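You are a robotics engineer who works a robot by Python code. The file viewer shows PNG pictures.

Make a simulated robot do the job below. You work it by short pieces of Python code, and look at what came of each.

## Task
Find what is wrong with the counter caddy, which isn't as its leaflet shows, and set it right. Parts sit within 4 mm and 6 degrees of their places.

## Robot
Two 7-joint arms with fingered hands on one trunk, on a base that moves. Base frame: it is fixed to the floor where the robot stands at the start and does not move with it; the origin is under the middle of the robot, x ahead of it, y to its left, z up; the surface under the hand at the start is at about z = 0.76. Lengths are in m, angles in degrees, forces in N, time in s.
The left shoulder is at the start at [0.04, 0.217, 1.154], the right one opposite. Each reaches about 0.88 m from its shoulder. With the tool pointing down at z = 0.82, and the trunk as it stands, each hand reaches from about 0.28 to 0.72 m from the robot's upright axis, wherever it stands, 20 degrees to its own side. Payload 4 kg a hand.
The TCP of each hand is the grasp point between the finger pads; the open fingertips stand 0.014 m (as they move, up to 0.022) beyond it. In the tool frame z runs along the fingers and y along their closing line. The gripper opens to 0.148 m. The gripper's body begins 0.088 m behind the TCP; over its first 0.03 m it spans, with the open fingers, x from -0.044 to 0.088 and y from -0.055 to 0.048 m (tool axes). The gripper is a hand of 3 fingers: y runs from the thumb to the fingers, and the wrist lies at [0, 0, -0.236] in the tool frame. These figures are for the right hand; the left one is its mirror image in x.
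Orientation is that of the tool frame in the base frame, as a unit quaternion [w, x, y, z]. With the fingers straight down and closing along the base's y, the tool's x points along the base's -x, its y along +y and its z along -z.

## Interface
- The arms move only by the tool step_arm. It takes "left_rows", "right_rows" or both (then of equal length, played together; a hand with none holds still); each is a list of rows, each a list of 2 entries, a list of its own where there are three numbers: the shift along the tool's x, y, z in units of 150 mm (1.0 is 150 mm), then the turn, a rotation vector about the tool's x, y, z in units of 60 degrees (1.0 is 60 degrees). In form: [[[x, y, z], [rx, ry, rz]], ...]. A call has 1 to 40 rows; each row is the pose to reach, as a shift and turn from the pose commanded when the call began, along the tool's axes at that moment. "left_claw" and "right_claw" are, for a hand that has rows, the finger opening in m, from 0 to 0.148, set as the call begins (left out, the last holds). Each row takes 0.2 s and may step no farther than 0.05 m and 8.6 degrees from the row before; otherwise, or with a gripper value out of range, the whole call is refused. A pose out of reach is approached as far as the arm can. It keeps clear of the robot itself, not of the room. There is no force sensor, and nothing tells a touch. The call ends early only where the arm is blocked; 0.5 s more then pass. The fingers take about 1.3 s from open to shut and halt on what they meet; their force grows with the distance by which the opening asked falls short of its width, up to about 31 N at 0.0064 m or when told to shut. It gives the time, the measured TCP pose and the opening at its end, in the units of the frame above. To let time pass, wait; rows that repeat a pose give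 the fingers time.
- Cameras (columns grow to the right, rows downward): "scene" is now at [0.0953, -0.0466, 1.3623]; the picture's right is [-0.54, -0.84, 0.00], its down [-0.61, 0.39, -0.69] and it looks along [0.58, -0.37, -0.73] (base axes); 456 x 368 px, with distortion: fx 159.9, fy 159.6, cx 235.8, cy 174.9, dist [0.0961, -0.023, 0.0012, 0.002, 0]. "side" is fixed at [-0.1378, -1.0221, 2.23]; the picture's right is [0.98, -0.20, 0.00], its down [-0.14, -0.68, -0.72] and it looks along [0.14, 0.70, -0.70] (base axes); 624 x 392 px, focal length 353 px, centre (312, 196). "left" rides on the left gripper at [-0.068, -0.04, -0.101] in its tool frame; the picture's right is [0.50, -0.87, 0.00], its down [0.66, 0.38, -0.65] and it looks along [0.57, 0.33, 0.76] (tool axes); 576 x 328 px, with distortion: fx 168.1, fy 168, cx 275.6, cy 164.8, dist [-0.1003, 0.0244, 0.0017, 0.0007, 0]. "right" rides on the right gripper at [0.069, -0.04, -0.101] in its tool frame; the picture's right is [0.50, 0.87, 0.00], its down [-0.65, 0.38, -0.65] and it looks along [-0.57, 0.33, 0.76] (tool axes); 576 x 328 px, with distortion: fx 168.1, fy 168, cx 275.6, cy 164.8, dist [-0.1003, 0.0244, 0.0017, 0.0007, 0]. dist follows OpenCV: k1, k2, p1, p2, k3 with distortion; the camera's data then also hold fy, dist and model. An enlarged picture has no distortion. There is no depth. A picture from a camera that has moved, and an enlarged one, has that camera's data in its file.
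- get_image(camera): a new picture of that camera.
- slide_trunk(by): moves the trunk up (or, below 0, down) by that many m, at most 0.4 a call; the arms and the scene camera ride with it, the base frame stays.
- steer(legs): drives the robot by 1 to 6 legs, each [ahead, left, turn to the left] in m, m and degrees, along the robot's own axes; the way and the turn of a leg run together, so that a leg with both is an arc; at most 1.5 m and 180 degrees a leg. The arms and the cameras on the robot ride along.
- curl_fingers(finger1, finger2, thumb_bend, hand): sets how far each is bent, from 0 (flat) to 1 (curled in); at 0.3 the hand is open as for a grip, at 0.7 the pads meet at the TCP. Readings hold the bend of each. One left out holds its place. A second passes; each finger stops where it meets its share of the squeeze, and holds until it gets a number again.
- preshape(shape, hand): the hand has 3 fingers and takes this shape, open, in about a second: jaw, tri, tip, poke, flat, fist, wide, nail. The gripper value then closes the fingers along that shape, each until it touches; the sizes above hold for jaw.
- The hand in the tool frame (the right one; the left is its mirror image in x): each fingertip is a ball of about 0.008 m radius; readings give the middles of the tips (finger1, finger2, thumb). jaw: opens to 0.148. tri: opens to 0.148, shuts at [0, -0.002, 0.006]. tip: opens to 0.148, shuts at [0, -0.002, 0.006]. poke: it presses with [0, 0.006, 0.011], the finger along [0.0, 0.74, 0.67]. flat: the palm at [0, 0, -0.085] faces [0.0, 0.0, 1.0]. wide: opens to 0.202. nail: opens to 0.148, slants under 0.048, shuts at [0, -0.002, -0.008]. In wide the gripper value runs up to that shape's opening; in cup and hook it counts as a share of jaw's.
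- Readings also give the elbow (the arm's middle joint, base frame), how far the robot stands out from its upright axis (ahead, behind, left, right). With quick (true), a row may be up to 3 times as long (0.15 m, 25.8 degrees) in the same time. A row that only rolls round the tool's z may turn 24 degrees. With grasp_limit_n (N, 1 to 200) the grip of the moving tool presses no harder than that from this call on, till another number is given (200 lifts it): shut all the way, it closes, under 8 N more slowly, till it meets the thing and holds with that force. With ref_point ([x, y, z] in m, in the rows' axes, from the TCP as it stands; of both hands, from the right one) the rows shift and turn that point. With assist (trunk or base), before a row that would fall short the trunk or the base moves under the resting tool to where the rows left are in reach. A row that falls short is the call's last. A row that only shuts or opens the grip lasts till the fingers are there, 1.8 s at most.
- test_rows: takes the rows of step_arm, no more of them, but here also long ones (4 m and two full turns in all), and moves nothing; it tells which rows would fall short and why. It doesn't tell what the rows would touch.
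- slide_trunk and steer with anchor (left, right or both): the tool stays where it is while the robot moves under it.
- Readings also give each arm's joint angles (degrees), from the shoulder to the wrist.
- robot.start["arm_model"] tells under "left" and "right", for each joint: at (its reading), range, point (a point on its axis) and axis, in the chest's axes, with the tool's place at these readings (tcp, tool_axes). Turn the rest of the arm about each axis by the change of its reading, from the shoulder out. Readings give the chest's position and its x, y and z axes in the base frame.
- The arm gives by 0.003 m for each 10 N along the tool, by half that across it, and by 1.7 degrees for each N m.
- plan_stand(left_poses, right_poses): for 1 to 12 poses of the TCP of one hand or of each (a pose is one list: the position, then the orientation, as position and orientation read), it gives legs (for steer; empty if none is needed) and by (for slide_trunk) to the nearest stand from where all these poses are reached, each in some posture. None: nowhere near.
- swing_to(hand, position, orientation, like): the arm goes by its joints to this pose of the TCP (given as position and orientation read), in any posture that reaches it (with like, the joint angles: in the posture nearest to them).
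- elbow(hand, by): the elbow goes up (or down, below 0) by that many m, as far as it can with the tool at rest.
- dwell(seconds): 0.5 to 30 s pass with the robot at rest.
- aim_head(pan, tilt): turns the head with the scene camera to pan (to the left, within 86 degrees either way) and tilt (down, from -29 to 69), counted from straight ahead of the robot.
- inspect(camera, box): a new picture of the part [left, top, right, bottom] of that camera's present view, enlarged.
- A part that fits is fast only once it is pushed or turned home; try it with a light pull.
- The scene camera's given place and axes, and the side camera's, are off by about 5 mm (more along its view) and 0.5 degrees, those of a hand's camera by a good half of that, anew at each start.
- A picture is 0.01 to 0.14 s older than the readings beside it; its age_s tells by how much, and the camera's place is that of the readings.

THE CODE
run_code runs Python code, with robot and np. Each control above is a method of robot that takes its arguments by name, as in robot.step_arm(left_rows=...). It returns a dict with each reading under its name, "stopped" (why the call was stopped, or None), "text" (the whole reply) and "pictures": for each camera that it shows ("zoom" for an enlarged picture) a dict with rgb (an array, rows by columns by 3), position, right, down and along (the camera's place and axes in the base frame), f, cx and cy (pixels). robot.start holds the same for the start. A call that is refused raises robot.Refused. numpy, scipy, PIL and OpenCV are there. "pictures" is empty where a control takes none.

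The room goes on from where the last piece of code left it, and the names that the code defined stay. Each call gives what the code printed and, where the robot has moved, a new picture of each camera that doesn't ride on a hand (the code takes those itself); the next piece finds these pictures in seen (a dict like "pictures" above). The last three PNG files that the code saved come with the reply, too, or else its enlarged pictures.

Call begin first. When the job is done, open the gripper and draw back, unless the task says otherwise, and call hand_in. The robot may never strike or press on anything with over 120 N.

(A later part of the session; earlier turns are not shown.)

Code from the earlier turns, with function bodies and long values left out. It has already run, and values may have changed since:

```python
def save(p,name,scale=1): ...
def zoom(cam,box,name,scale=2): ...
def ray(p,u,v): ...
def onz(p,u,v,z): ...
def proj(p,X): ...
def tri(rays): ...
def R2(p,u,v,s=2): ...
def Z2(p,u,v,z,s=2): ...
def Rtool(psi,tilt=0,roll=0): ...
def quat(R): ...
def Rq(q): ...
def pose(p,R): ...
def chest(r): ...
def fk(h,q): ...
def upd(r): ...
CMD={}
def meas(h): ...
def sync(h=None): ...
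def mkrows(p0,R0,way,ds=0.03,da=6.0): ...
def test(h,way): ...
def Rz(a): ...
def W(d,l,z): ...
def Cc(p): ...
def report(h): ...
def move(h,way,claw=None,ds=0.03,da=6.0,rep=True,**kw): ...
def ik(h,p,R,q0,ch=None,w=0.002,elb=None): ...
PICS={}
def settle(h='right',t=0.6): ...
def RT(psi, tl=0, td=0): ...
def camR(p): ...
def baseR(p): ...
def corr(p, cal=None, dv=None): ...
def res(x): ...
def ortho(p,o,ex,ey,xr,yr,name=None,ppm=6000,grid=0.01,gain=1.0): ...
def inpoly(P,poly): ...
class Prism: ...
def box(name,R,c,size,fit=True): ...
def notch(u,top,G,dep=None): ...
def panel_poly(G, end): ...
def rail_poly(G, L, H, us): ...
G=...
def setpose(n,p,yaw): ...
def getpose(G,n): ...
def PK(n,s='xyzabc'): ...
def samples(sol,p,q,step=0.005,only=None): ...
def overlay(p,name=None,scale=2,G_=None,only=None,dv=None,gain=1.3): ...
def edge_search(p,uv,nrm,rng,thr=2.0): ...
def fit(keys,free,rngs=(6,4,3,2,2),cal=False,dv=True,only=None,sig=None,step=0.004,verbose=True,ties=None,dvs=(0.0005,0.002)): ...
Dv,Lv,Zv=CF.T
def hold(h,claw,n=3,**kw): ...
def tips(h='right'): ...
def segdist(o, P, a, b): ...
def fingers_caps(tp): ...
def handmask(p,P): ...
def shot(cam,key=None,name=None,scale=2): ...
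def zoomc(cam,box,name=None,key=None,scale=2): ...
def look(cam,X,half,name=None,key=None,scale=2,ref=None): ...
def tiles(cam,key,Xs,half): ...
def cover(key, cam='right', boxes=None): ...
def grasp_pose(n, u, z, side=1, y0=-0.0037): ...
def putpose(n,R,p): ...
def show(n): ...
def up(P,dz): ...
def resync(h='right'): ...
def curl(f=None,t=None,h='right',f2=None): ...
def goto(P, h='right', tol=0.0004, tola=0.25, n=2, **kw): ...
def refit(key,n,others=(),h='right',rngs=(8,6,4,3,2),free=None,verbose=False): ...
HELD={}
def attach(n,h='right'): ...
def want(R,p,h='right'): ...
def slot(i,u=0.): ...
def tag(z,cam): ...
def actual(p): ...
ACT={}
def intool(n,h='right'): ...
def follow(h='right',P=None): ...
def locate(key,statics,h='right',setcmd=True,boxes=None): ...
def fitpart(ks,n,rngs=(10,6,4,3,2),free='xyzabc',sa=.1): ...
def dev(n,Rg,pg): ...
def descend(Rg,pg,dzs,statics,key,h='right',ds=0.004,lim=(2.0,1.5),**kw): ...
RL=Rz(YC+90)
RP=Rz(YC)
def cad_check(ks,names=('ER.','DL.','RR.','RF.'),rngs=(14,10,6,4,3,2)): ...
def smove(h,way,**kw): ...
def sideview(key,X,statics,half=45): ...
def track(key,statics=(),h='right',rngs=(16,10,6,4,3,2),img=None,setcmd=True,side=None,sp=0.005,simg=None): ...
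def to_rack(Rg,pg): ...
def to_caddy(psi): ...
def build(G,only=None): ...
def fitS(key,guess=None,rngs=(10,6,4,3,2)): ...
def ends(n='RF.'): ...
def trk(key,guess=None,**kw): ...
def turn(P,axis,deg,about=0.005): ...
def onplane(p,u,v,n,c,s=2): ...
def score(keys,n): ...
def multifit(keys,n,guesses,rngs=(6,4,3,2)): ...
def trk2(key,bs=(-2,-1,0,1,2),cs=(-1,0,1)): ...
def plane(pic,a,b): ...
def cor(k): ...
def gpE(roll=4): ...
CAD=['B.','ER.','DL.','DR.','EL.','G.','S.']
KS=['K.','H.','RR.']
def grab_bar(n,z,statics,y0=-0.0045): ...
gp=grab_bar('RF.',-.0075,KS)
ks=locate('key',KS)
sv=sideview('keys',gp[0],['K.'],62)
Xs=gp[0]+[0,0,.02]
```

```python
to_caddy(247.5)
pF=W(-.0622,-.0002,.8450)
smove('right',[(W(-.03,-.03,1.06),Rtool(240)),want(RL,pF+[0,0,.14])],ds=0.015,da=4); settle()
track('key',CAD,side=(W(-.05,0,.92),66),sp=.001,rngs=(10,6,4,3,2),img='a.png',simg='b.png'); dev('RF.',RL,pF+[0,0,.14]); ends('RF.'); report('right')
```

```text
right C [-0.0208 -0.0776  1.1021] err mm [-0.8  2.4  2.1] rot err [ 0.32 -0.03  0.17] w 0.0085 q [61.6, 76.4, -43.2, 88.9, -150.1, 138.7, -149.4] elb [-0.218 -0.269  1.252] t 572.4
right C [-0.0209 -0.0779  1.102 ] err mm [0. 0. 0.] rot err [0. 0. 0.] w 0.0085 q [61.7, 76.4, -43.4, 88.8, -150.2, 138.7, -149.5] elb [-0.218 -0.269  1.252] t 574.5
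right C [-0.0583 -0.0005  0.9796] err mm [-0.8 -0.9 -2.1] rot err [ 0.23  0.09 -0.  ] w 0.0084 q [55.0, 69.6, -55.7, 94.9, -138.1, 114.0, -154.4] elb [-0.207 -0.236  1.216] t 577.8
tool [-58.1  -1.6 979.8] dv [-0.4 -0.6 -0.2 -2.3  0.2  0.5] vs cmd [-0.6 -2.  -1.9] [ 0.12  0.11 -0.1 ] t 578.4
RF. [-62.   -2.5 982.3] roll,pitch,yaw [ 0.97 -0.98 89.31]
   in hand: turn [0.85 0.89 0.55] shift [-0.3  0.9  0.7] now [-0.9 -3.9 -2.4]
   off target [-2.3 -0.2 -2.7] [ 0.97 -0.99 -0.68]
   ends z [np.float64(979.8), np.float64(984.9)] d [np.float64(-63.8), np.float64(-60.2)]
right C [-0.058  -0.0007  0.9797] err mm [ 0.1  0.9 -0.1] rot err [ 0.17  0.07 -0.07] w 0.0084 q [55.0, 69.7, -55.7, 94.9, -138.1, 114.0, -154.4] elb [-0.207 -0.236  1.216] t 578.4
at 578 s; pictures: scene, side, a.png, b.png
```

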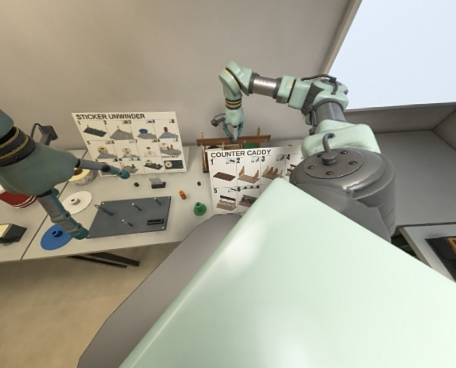

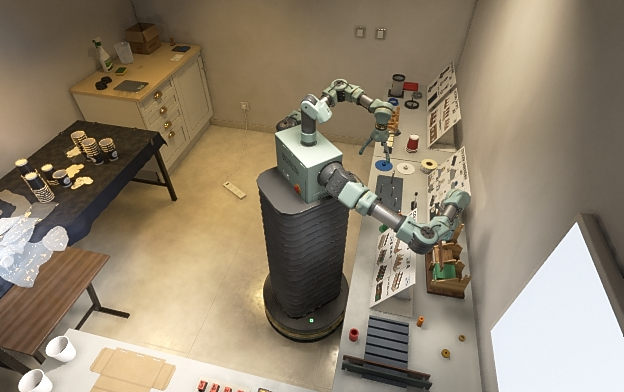

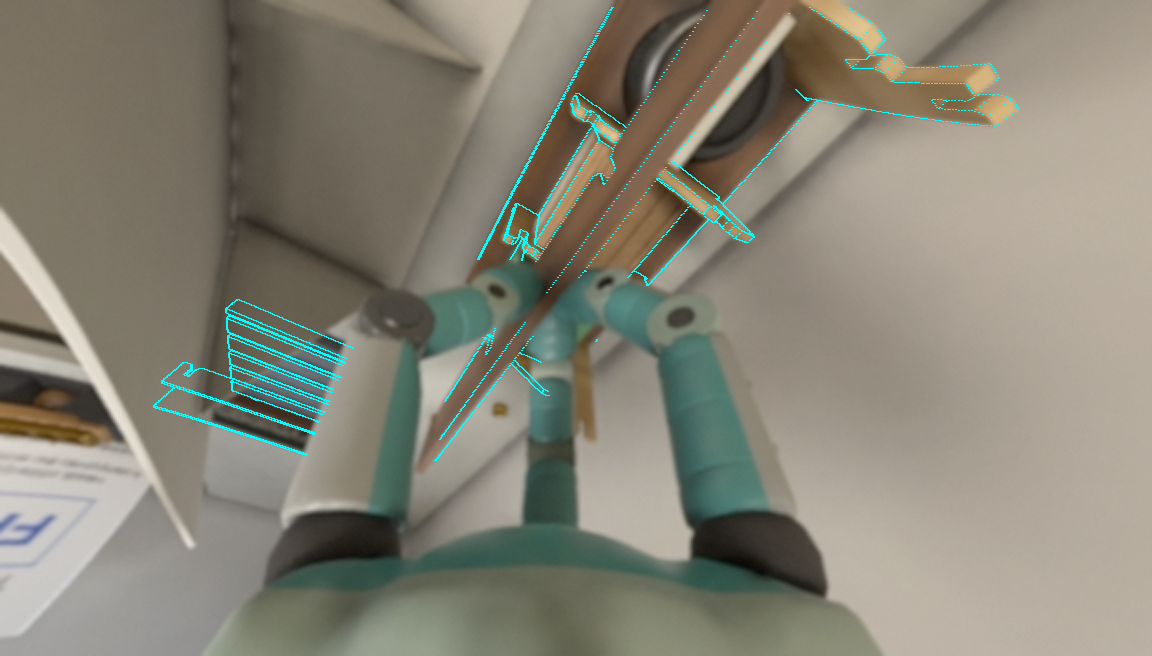

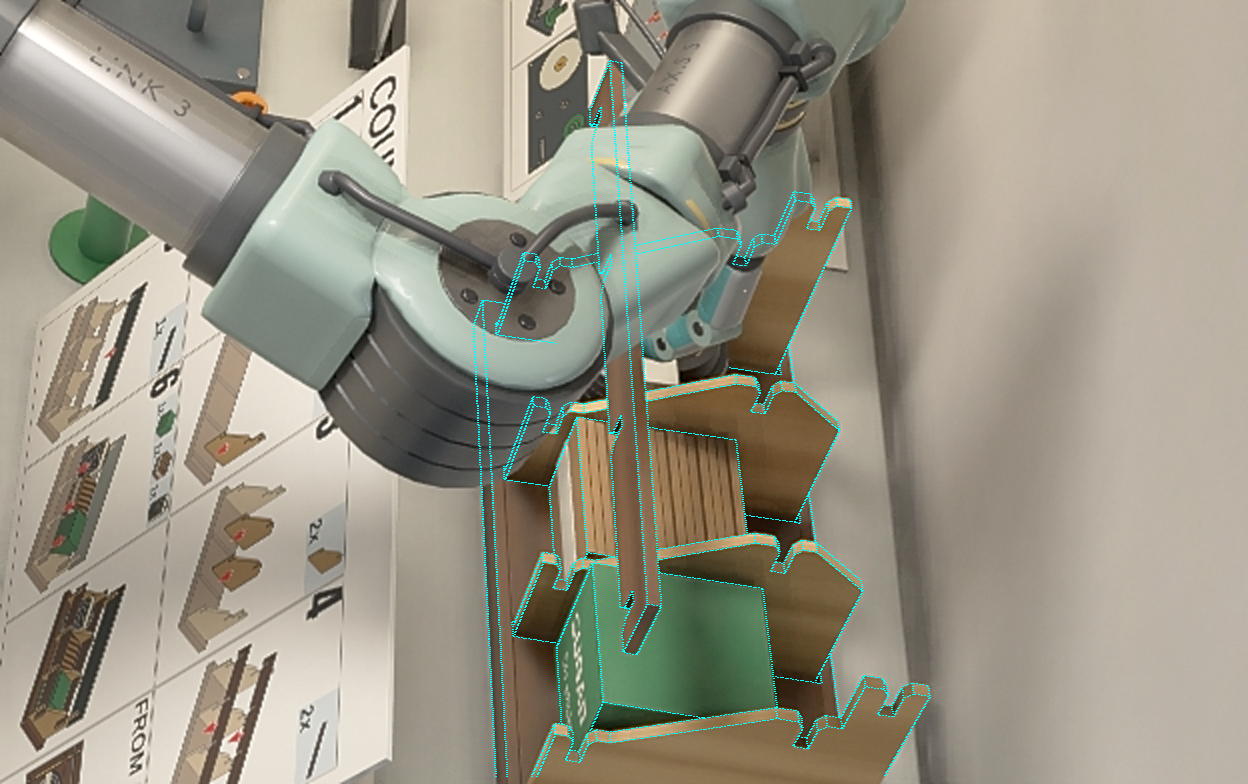

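```python
upd(robot.elbow(hand='right',by=0.05)); settle(); sync('right'); report('right')
ks=locate('key',CAD)
FS2=(W(-.05,0,.87),58)
ok=descend(RL,pF,[.10,.068,.046],CAD,'key',side=FS2,lim=(2.5,1.2),sp=.001,ds=0.008,rngs=(8,6,4,3,2))
ends('RF.'); overlay(PICS['key'],'a.png',2); overlay(PICS['keys'],'b.png',2); overlay(PICS['key_1'],'c.png',2)
print(ok); report('right'); tips('right')
```

```text
right C [-0.0583 -0.0011  0.9803] err mm [0. 0. 0.] rot err [0. 0. 0.] w 0.0084 q [76.6, 72.1, -85.4, 94.8, -124.9, 100.4, -146.5] elb [-0.2   -0.236  1.26 ] t 580.6
tool [-58.3  -1.2 980.3] dv [-0.2 -0.3 -0.2 -0.7  0.1  0.1] vs cmd [ 0.1 -0.1 -0. ] [0.02 0.02 0.01] t 580.6
tool [-57.7   1.3 942.3] dv [ 0.   0.3  0.  -0.3  0.2 -0.7] vs cmd [ 0.6  0.6 -0.2] [-0.11 -0.01 -0.14] t 582.9
RF. [-61.3   0.2 944.7] roll,pitch,yaw [ 0.04  0.21 89.97]
   in hand: turn [ 0.05 -0.09 -0.11] shift [-0.2  0.2  0.2] now [-1.1 -3.7 -2.3]
   off target [ 0.4 -0.9 -0.3] [ 0.04  0.21 -0.03]
tool [-59.2   0.4 911.2] dv [-0.3  0.1  0.2 -1.   1.  -0.7] vs cmd [-0.6 -0.5  0.6] [-0.24  0.05 -0.07] t 584.8
RF. [-62.7  -0.9 913.1] roll,pitch,yaw [ 0.25  0.28 89.91]
   in hand: turn [ 0.2  -0.03  0.01] shift [-0.2  0.1  0.5] now [-1.3 -3.5 -1.8]
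   off target [-0.7  0.5  0.1] [ 0.25  0.28 -0.09]
tool [-57.9   1.1 889.2] dv [ 0.6 -0.2  0.2 -1.   0.1 -0.2] vs cmd [0.8 0.  0.1] [ 0.18 -0.21  0.43] t 586.6
RF. [-61.3   0.1 891.1] roll,pitch,yaw [-0.2  -0.39 90.7 ]
   in hand: turn [-0.    0.21 -0.27] shift [ 0.3  0.1 -0. ] now [-1.  -3.4 -1.8]
   off target [ 0.3 -0.9  0.1] [-0.2  -0.39  0.7 ]
   ends z [np.float64(890.1), np.float64(892.1)] d [np.float64(-59.5), np.float64(-63.2)]
True
right C [-0.0584  0.0007  0.8889] err mm [-0.5 -0.5 -0.3] rot err [ 0.11 -0.05 -0.07] w 0.0084 q [69.9, 68.5, -91.4, 90.6, -123.2, 84.5, -139.8] elb [-0.193 -0.218  1.229] t 586.6
0.0084 [0.71, 0.71, 0.67] [[0.0063, 0.0048, 0.0027], [-0.0047, 0.0056, 0.0044], [0.0004, -0.0115, 0.0051]]
at 587 s; pictures: scene, side, a.png, b.png, c.png
```

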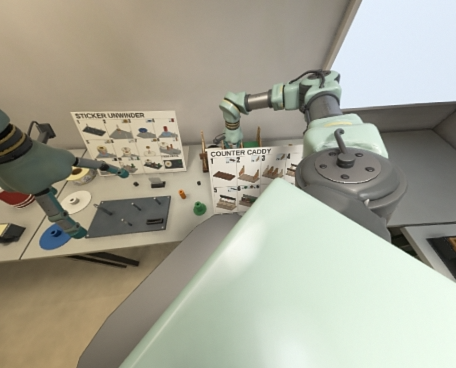

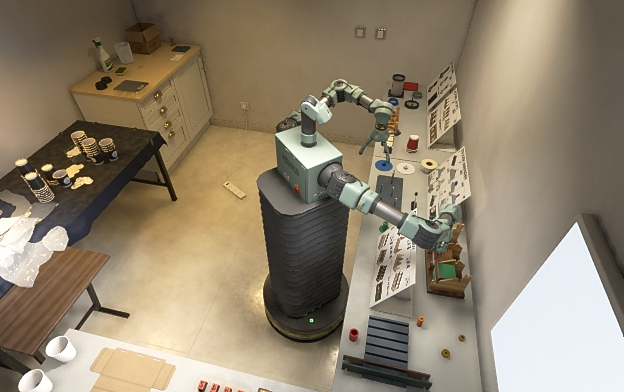

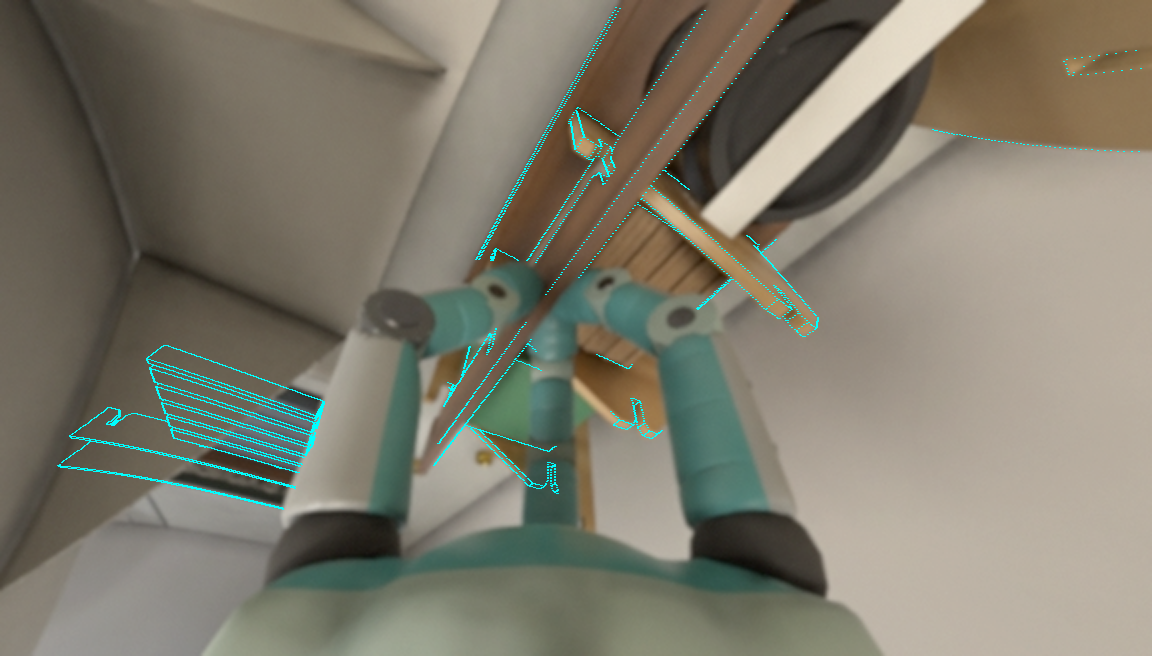

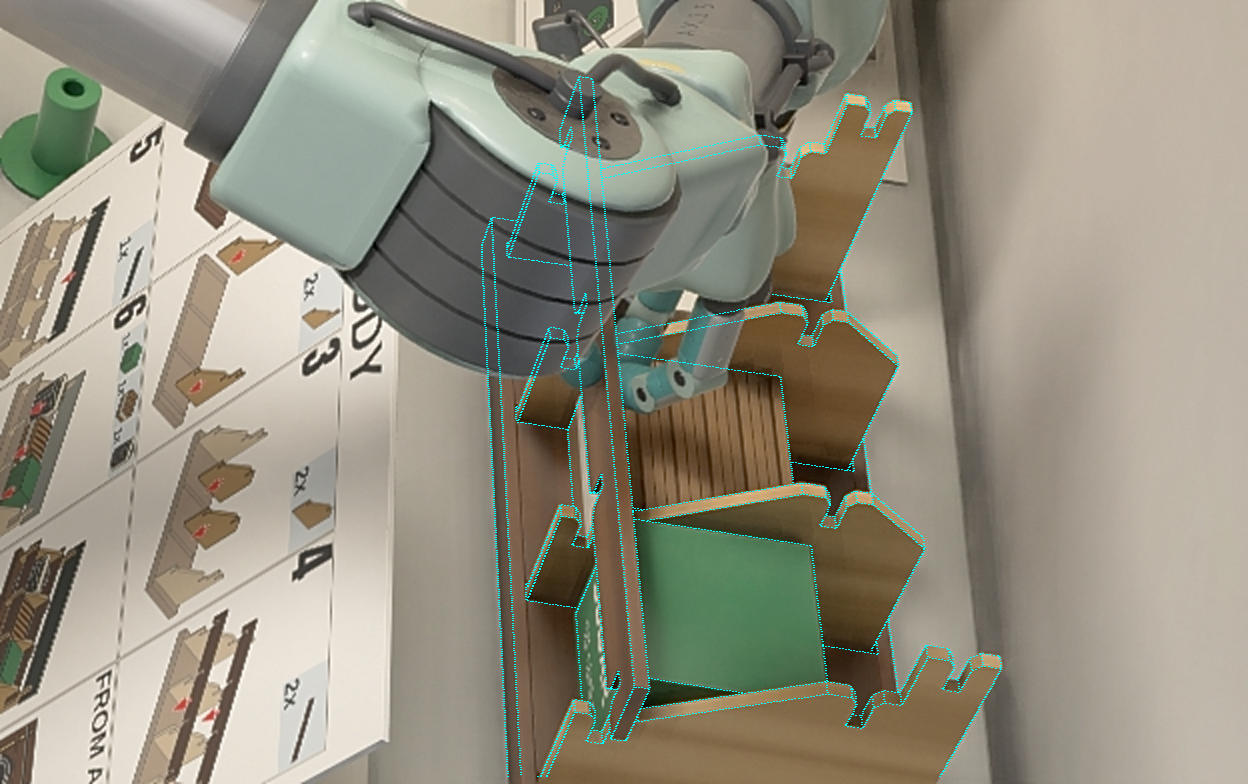

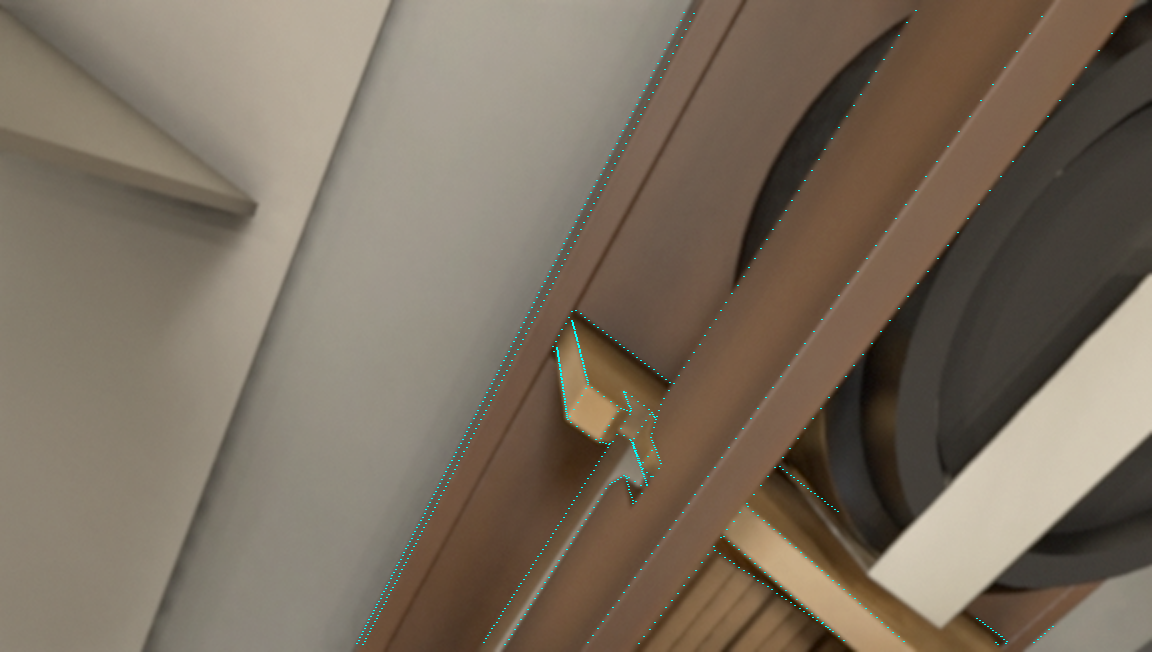

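```python
ok=descend(RL,pF,[.032,.0225],CAD,'key',side=FS2,lim=(2.0,1.0),sp=.001,ds=0.003,rngs=(6,4,3,2))
ends('RF.'); overlay(PICS['key'],'a.png',2); overlay(PICS['keys'],'b.png',2); overlay(PICS['key_1'],'c.png',2)
print(ok); report('right'); tips('right')
```

```text
tool [-58.6   1.1 875.5] dv [-0.3  0.3  0.6 -1.3  0.7 -0.8] vs cmd [0.2 0.3 0.3] [ 0.04  0.2  -0.24] t 588.8
RF. [-62.2  -0.1 877.7] roll,pitch,yaw [ 0.35  0.08 89.66]
   in hand: turn [ 0.15 -0.12  0.1 ] shift [-0.2 -0.2 -0.4] now [-1.2 -3.6 -2.2]
   off target [ 0.1 -0.   0.7] [ 0.35  0.08 -0.34]
tool [-59.3   0.7 864.6] dv [ 0.6 -0.1  0.8 -1.1  0.7  0.1] vs cmd [-0.7 -0.4 -0.7] [-0.2  -0.24  0.11] t 590.7
RF. [-63.1  -0.3 866.7] roll,pitch,yaw [-0.83  0.94 89.89]
   in hand: turn [-0.56 -0.75  0.23] shift [ 0.3 -0.1  0.1] now [-1.  -3.8 -2.1]
   off target [-0.1  0.9 -0.8] [-0.83  0.94 -0.11]
   ends z [np.float64(869.2), np.float64(864.2)] d [np.float64(-63.4), np.float64(-62.8)]
True
right C [-0.0602  0.0005  0.8638] err mm [-0.9 -0.2 -0.8] rot err [ 0.04 -0.06  0.  ] w 0.0082 q [67.0, 67.0, -91.5, 88.7, -123.3, 81.3, -138.0] elb [-0.196 -0.212  1.216] t 590.7
0.0082 [0.71, 0.71, 0.67] [[0.0063, 0.0048, 0.0027], [-0.0047, 0.0056, 0.0044], [0.0004, -0.0115, 0.0051]]
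at 591 s; pictures: scene, side, a.png, b.png, c.png
```

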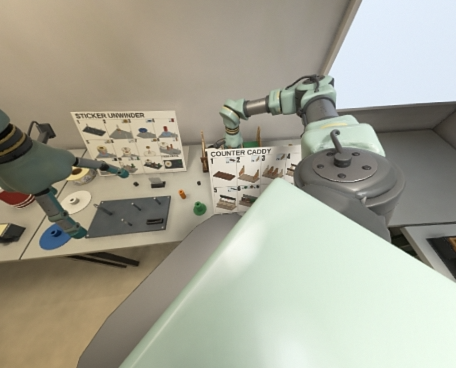

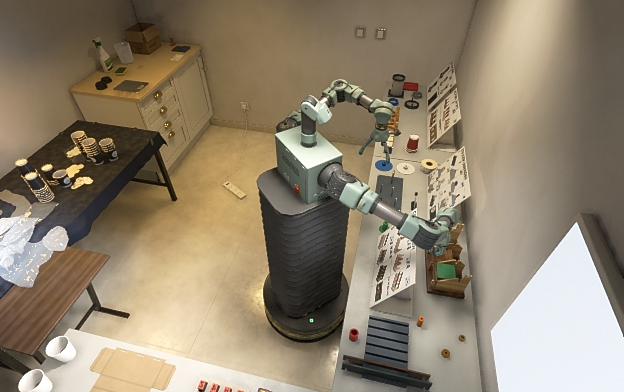

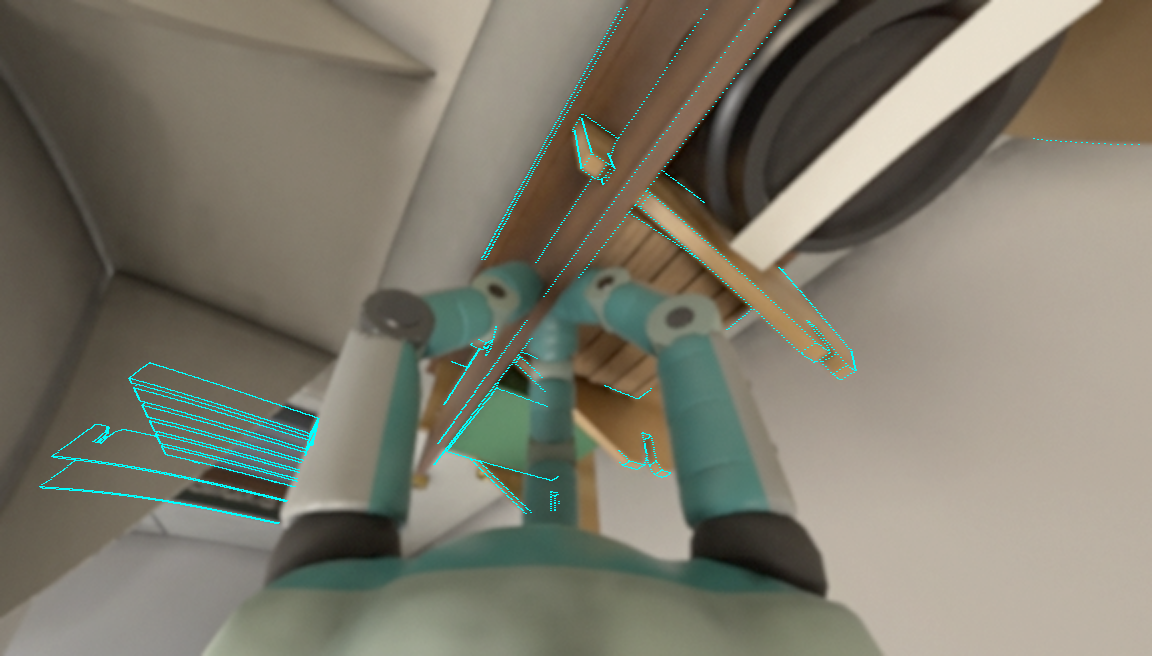

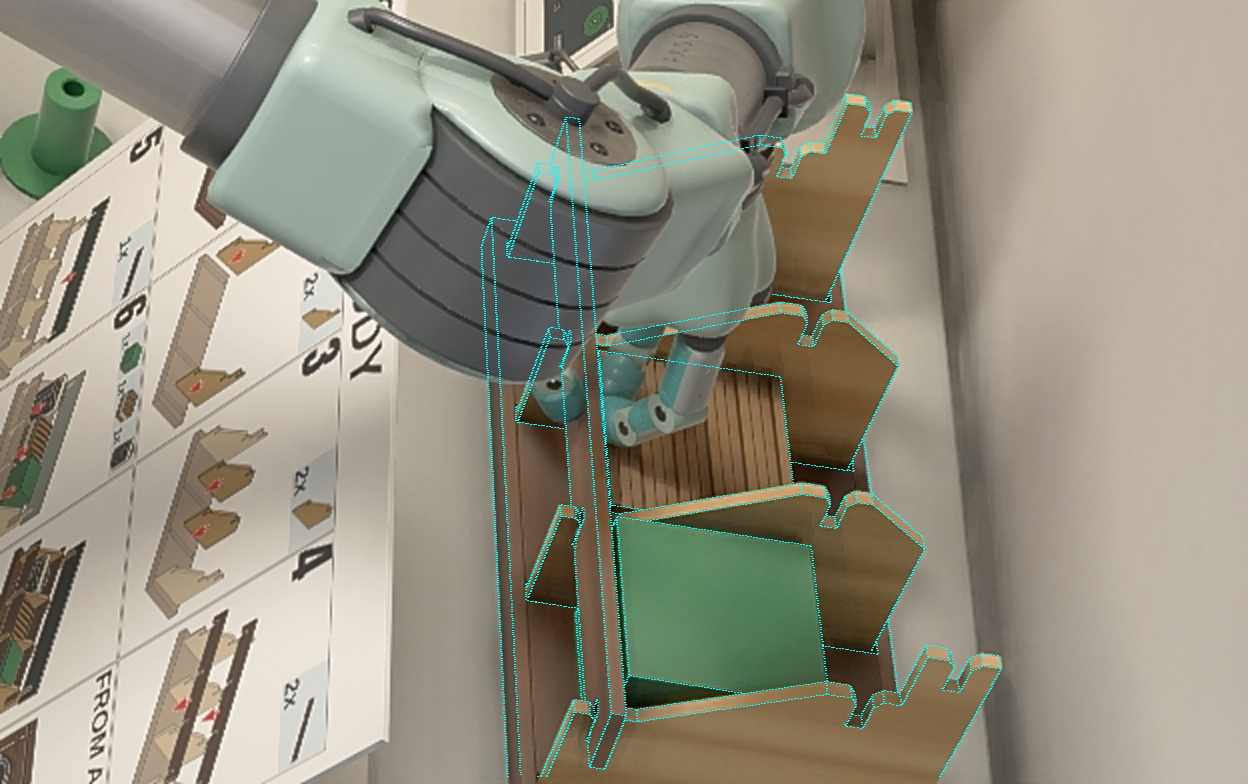

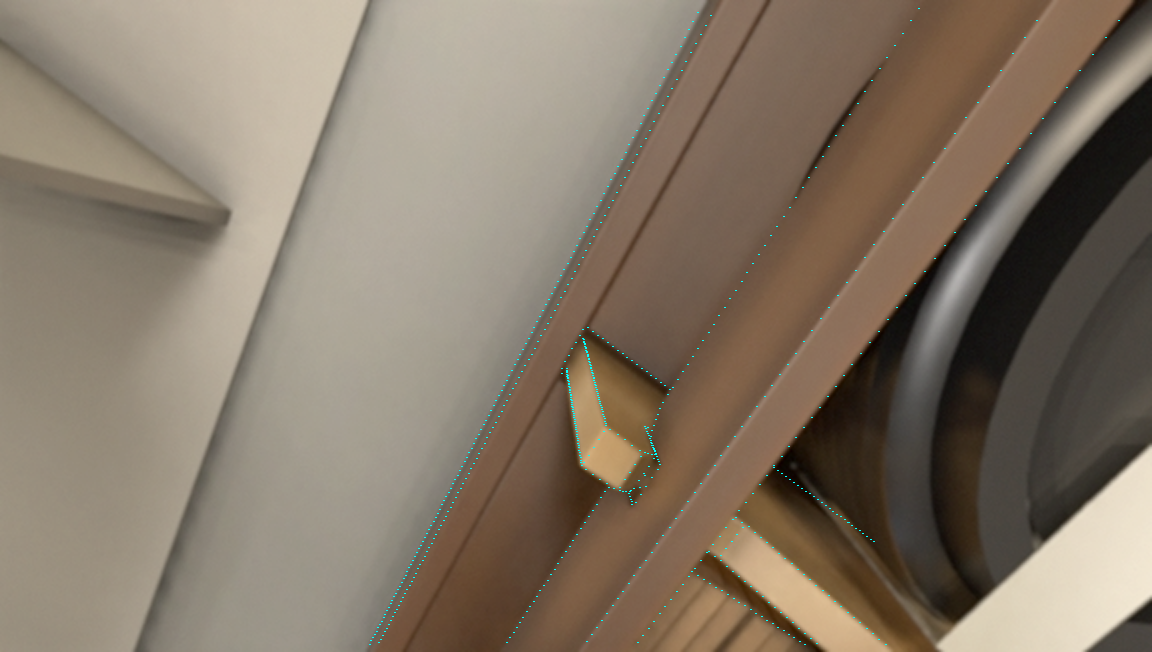

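```python
p,R=CMD['right']; move('right',(p+0.0007*Dv+[0,0,-.0027],R),ds=0.002,rep=False); settle()
ks=locate('key',CAD); follow('right'); show('RF.')
sv=sideview('keys',FS2[0],CAD,40); overlay(PICS['keys'],'c.png',2)
hold('right',0.015,n=3); HELD.pop('right'); settle('right',1.0)
ks=locate('key',CAD); sv=sideview('keys',FS2[0],CAD,58)
Rn,pn=getpose(G,'RF.')
multifit(ks+[sv],'RF.',[(RL,pF+[0,0,z]) for z in (0,.004,.008,.012,.016,.02)]); ends('RF.')
overlay(PICS['key'],'a.png',2); overlay(PICS['keys'],'b.png',2)
```

```text
tool [-58.8   0.8 862.6] dv [ 0.1 -0.1  0.6 -0.6  0.8 -0.2] vs cmd [-0.2  0.1  0.7] [-0.    0.02 -0.01] t 592.3
RF. [-62.6  -0.2 864.7] roll,pitch,yaw [-0.8   0.94 89.88]
tool [-58.3   0.9 862.1] dv [-0.5  0.9  1.  -0.7  1.2 -0.8] vs cmd [ 0.6  0.2 -0.4] [0.05 0.09 0.04] t 594.8
score 0.62 RF. [-62.4  -0.5 845.7] roll,pitch,yaw [-0.11  0.11 89.83]
   ends z [np.float64(846.0), np.float64(845.4)] d [np.float64(-62.9), np.float64(-62.0)]
at 595 s; pictures: scene, side, c.png, a.png, b.png
```

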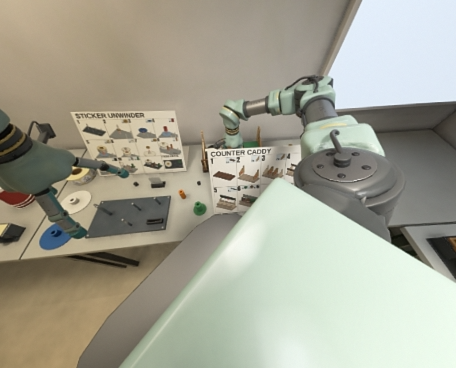

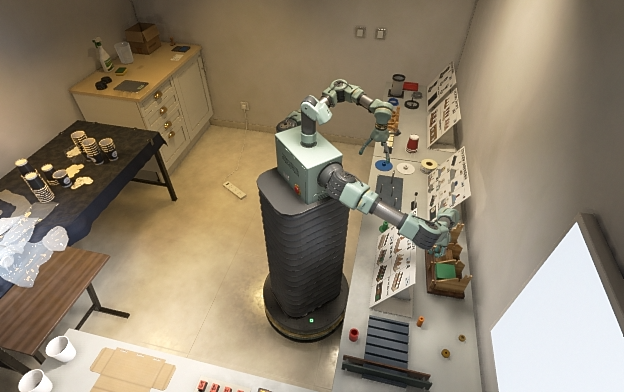

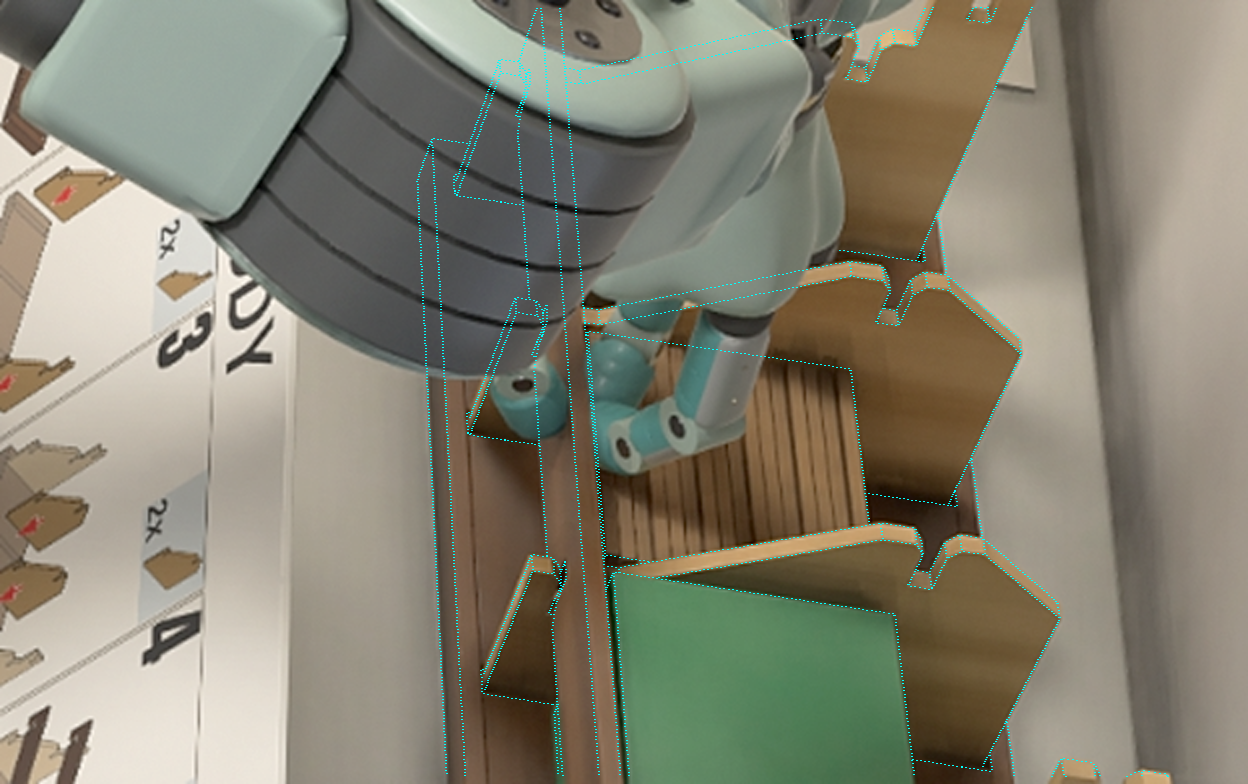

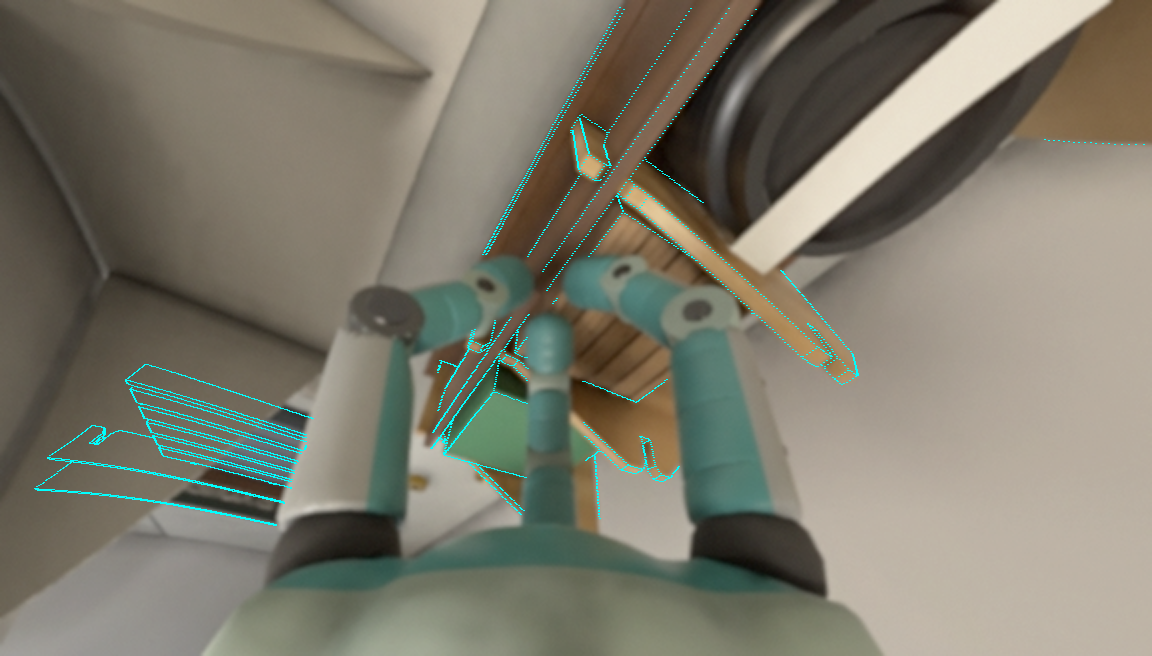

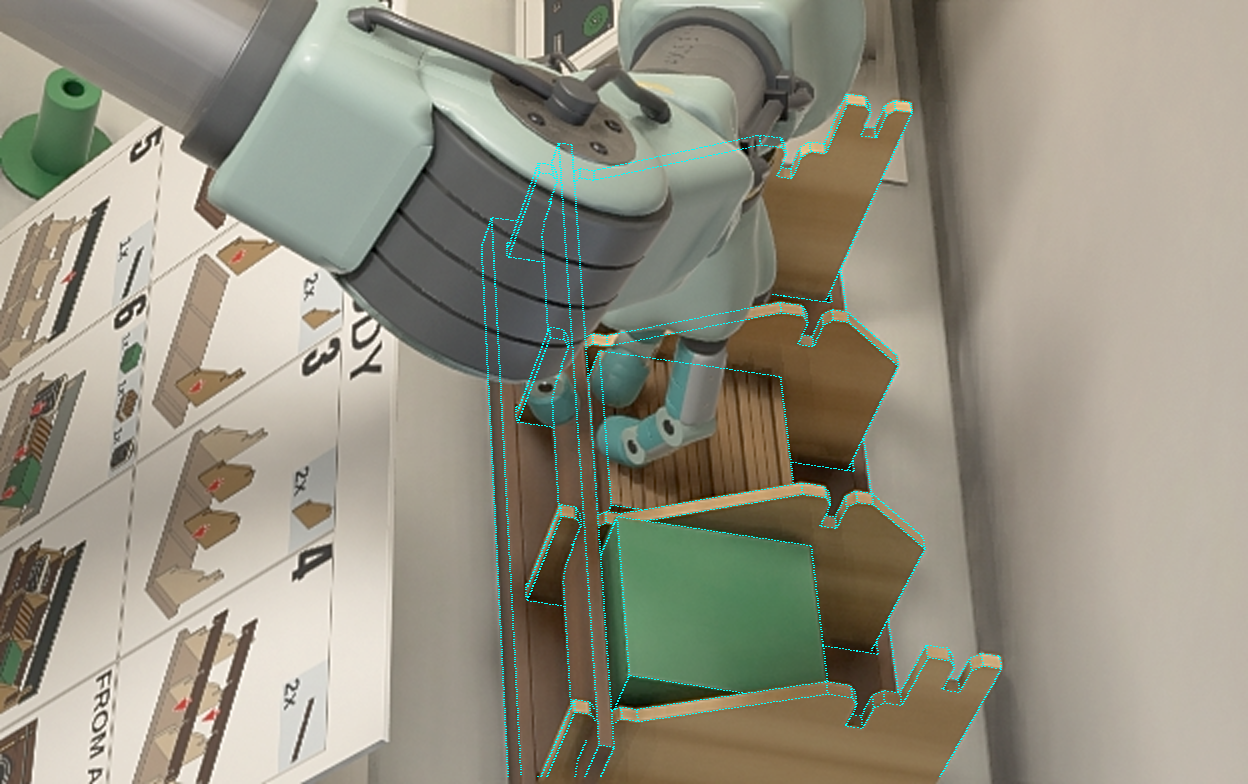

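```python
move('right',up(CMD['right'],0.03),ds=0.008,rep=False)
KS=['K.','H.']
gp=grasp_pose('RR.',0,-.009,side=-1,y0=-0.0045)
smove('right',[(W(-.055,0,1.0),Rtool(246)),(W(-.04,-.03,1.10),Rtool(235)),(W(-.12,-.22,1.11),Rtool(195)),(W(-.23,-.5,1.10),Rtool(156)),(gp[0]+[0,0,.12],gp[1])],ds=0.025,da=5,claw=0.02); settle()
sv=sideview('kc',W(0,0,.85),['B.','G.','S.'],52)
cad_check([sv],names=('RF.',),rngs=(4,3,2)); ends('RF.'); overlay(PICS['kc'],'c.png',2)
ks=locate('key',KS); sv=sideview('keys',gp[0],['K.'],62)
fitpart(ks+[sv],'RR.',rngs=(6,4,3,2))
overlay(PICS['key'],'a.png',2); overlay(PICS['keys'],'b.png',2)
```

```text
right C [-0.2614 -0.5497  0.9221] err mm [-1.4 -0.1 -0.7] rot err [0.37 0.12 0.42] w 0.0205 q [109.5, 137.0, -105.4, 73.5, -134.7, 102.0, -137.9] elb [-0.513 -0.437  1.193] t 604.6
RF. [-62.8  -0.4 845.5] roll,pitch,yaw [-0.14  0.07 89.97]
   ends z [np.float64(845.7), np.float64(845.3)] d [np.float64(-62.9), np.float64(-62.7)]
tool [-261.1 -550.4  922.2] dv [ 0.1 -0.4 -0.  -0.5  0.6 -0.5] vs cmd [-1.  -0.7 -0.6] [0.36 0.13 0.32] t 605.2
RR. [-259.8 -545.3  805.7] roll,pitch,yaw [-0.04  0.15 -2.36]
at 605 s; pictures: scene, side, c.png, a.png, b.png
```

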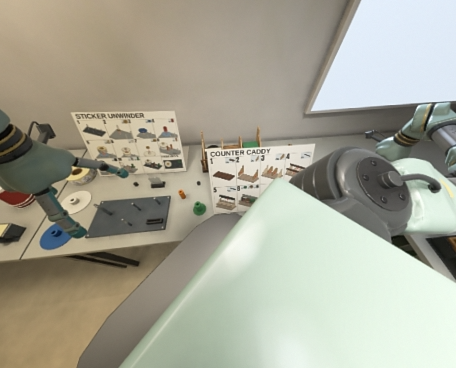

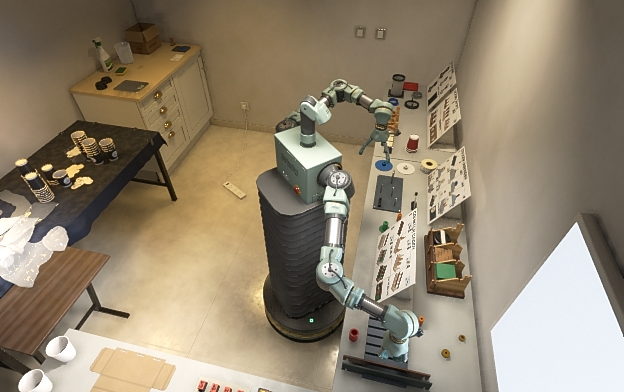

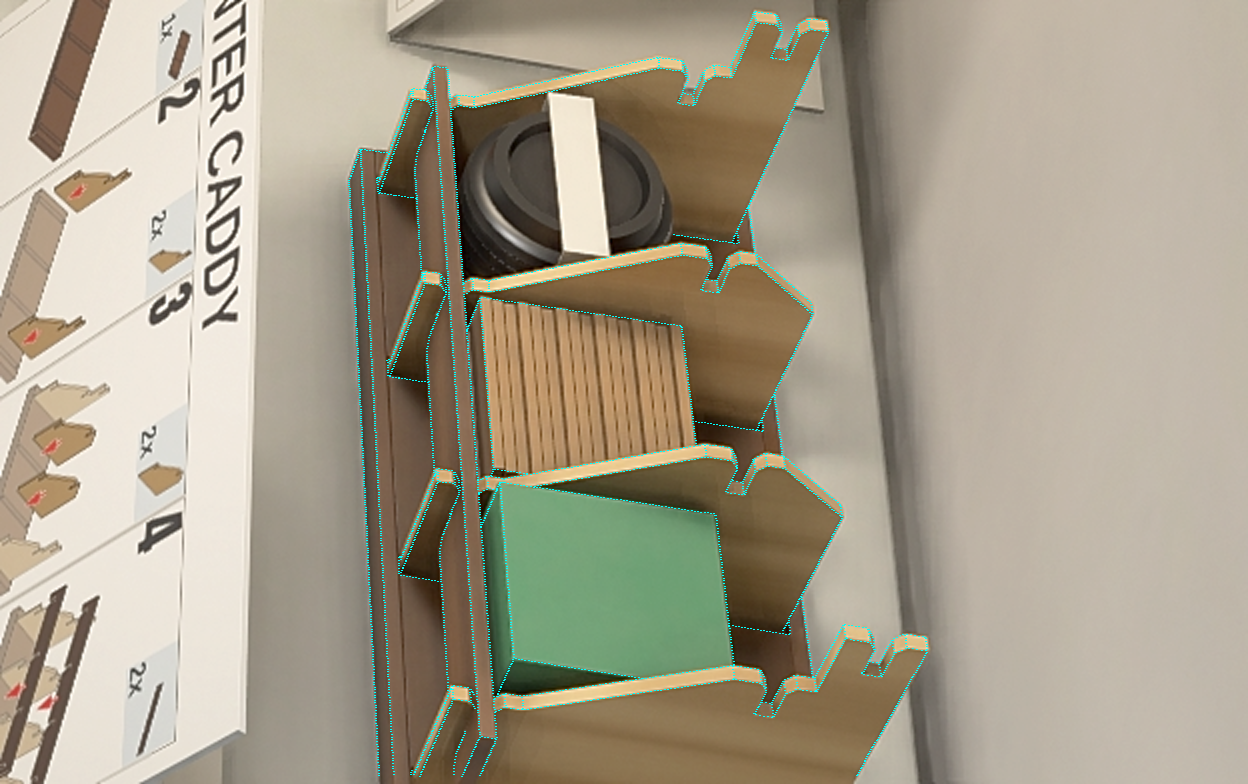

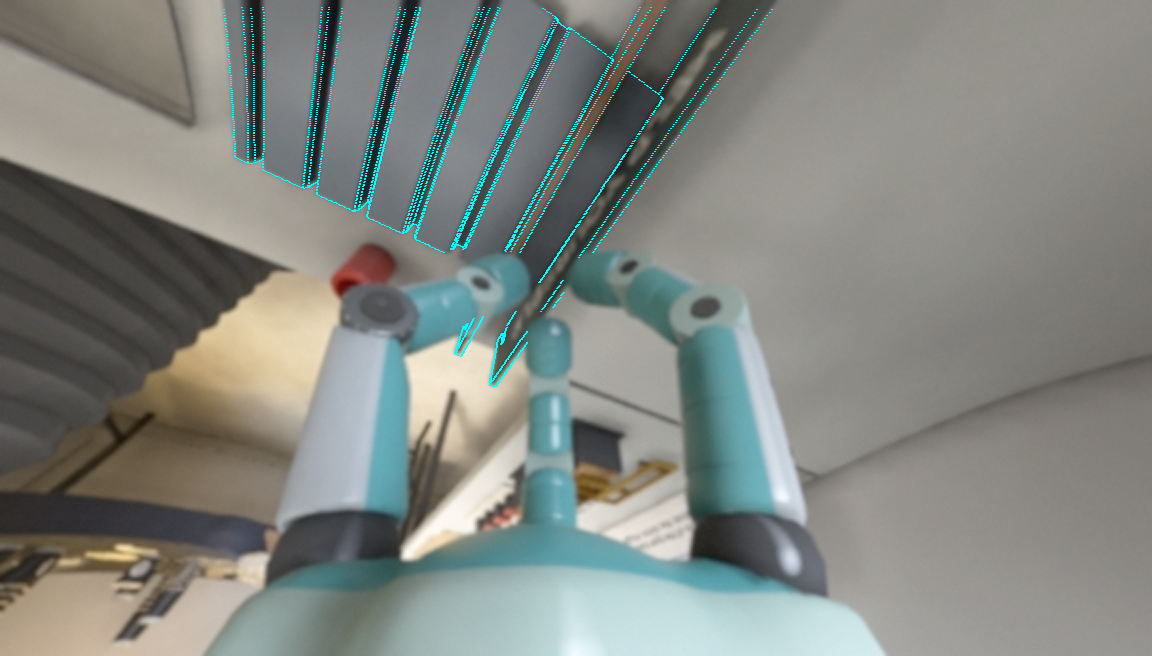

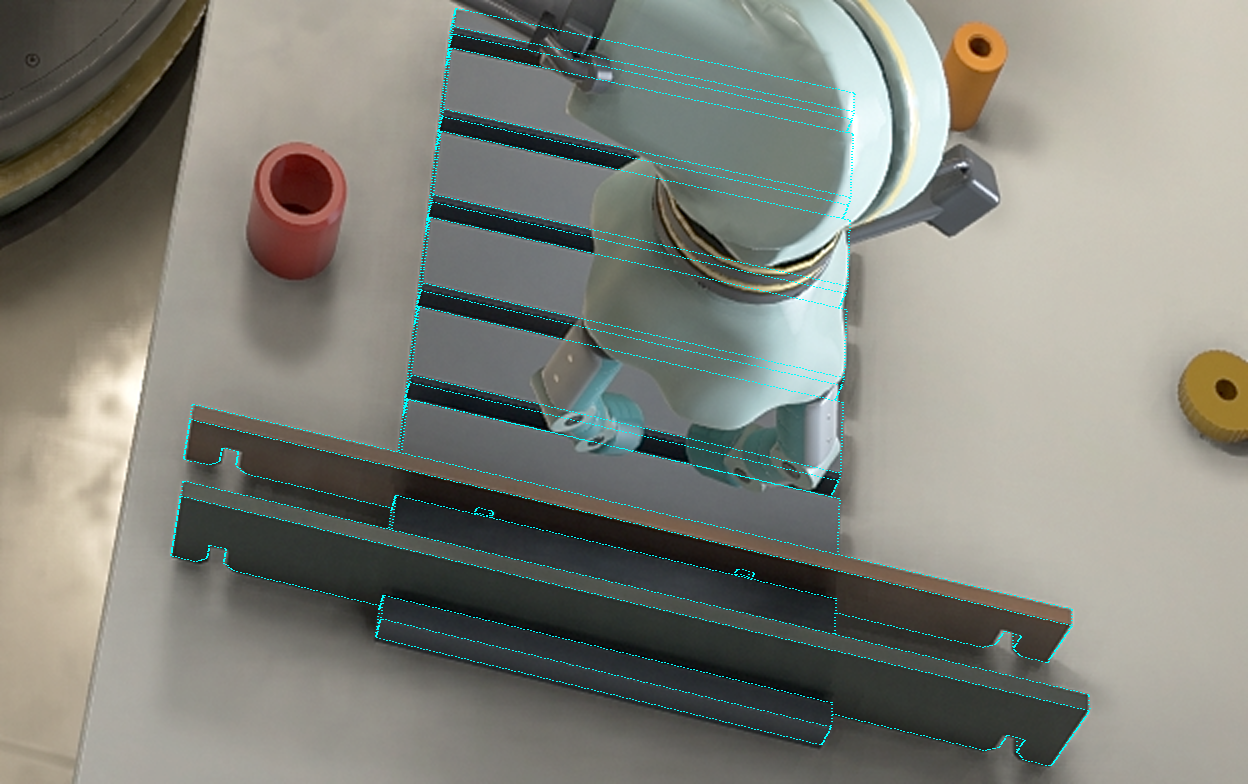

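```python
putpose('RF.',RL,W(-.0624,-.0004,.8453))
CAD=['B.','ER.','DL.','DR.','EL.','G.','S.','RF.']
hold('right',0.017,n=2)
gp=grab_bar('RR.',-.009,KS,y0=-0.0037)
r=hold('right',0.0,n=5,grasp_limit_n=15); settle(); tips('right')
ks=locate('key',KS); sv=sideview('keys',gp[0],['K.'],62); fitpart(ks+[sv],'RR.',rngs=(6,4,3,2)); attach('RR.'); print(HELD)
overlay(PICS['key'],'a.png',2); overlay(PICS['keys'],'b.png',2)
```

```text
right C [-0.2598 -0.5505  0.8381] err mm [ 0.2 -1.5  0.4] rot err [-0.1  -0.06 -0.29] w 0.0168 q [120.3, 136.5, -117.8, 64.0, -134.1, 90.1, -136.5] elb [-0.498 -0.419  1.155] t 607.6
tool [-258.9 -549.5  838.3] dv [0.5 0.1 0.9 1.1 0.1 1.3] vs cmd [ 1.1 -0.6  0.6] [-0.08 -0.02 -0.17] t 608.2
tool [-260.2 -548.5  808.9] dv [ 0.2 -0.5  1.4  1.1 -0.   1.1] vs cmd [-0.2  0.5  0.2] [-0.1   0.01 -0.19] t 610.0
tool [-259.8 -548.7  802.5] dv [ 0.3 -1.1  1.1  0.5  0.3  1.2] vs cmd [ 0.3  0.2 -0.2] [-0.12  0.   -0.18] t 611.5
grasp err [ 0.2 -0.2  0.2]
0.0061 [0.71, 0.71, 0.68] [[0.0065, 0.0048, 0.0048], [-0.005, 0.0053, 0.0049], [0.0009, -0.0119, 0.0063]]
tool [-259.9 -548.7  802.3] dv [ 0.3 -1.1  1.   0.6  0.2  1.1] vs cmd [-0.1  0.  -0.2] [ 0.01  0.   -0.01] t 613.4
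RR. [-259.6 -544.   806.4] roll,pitch,yaw [-3.63 -0.11 -2.29]
{'right': ('RR.', array([[ 1.    , -0.0042, -0.0048],
       [-0.0045, -0.9981, -0.0607],
       [-0.0045,  0.0607, -0.9981]]), array([ 0.    , -0.0047, -0.0041]))}
at 613 s; pictures: scene, side, a.png, b.png
```

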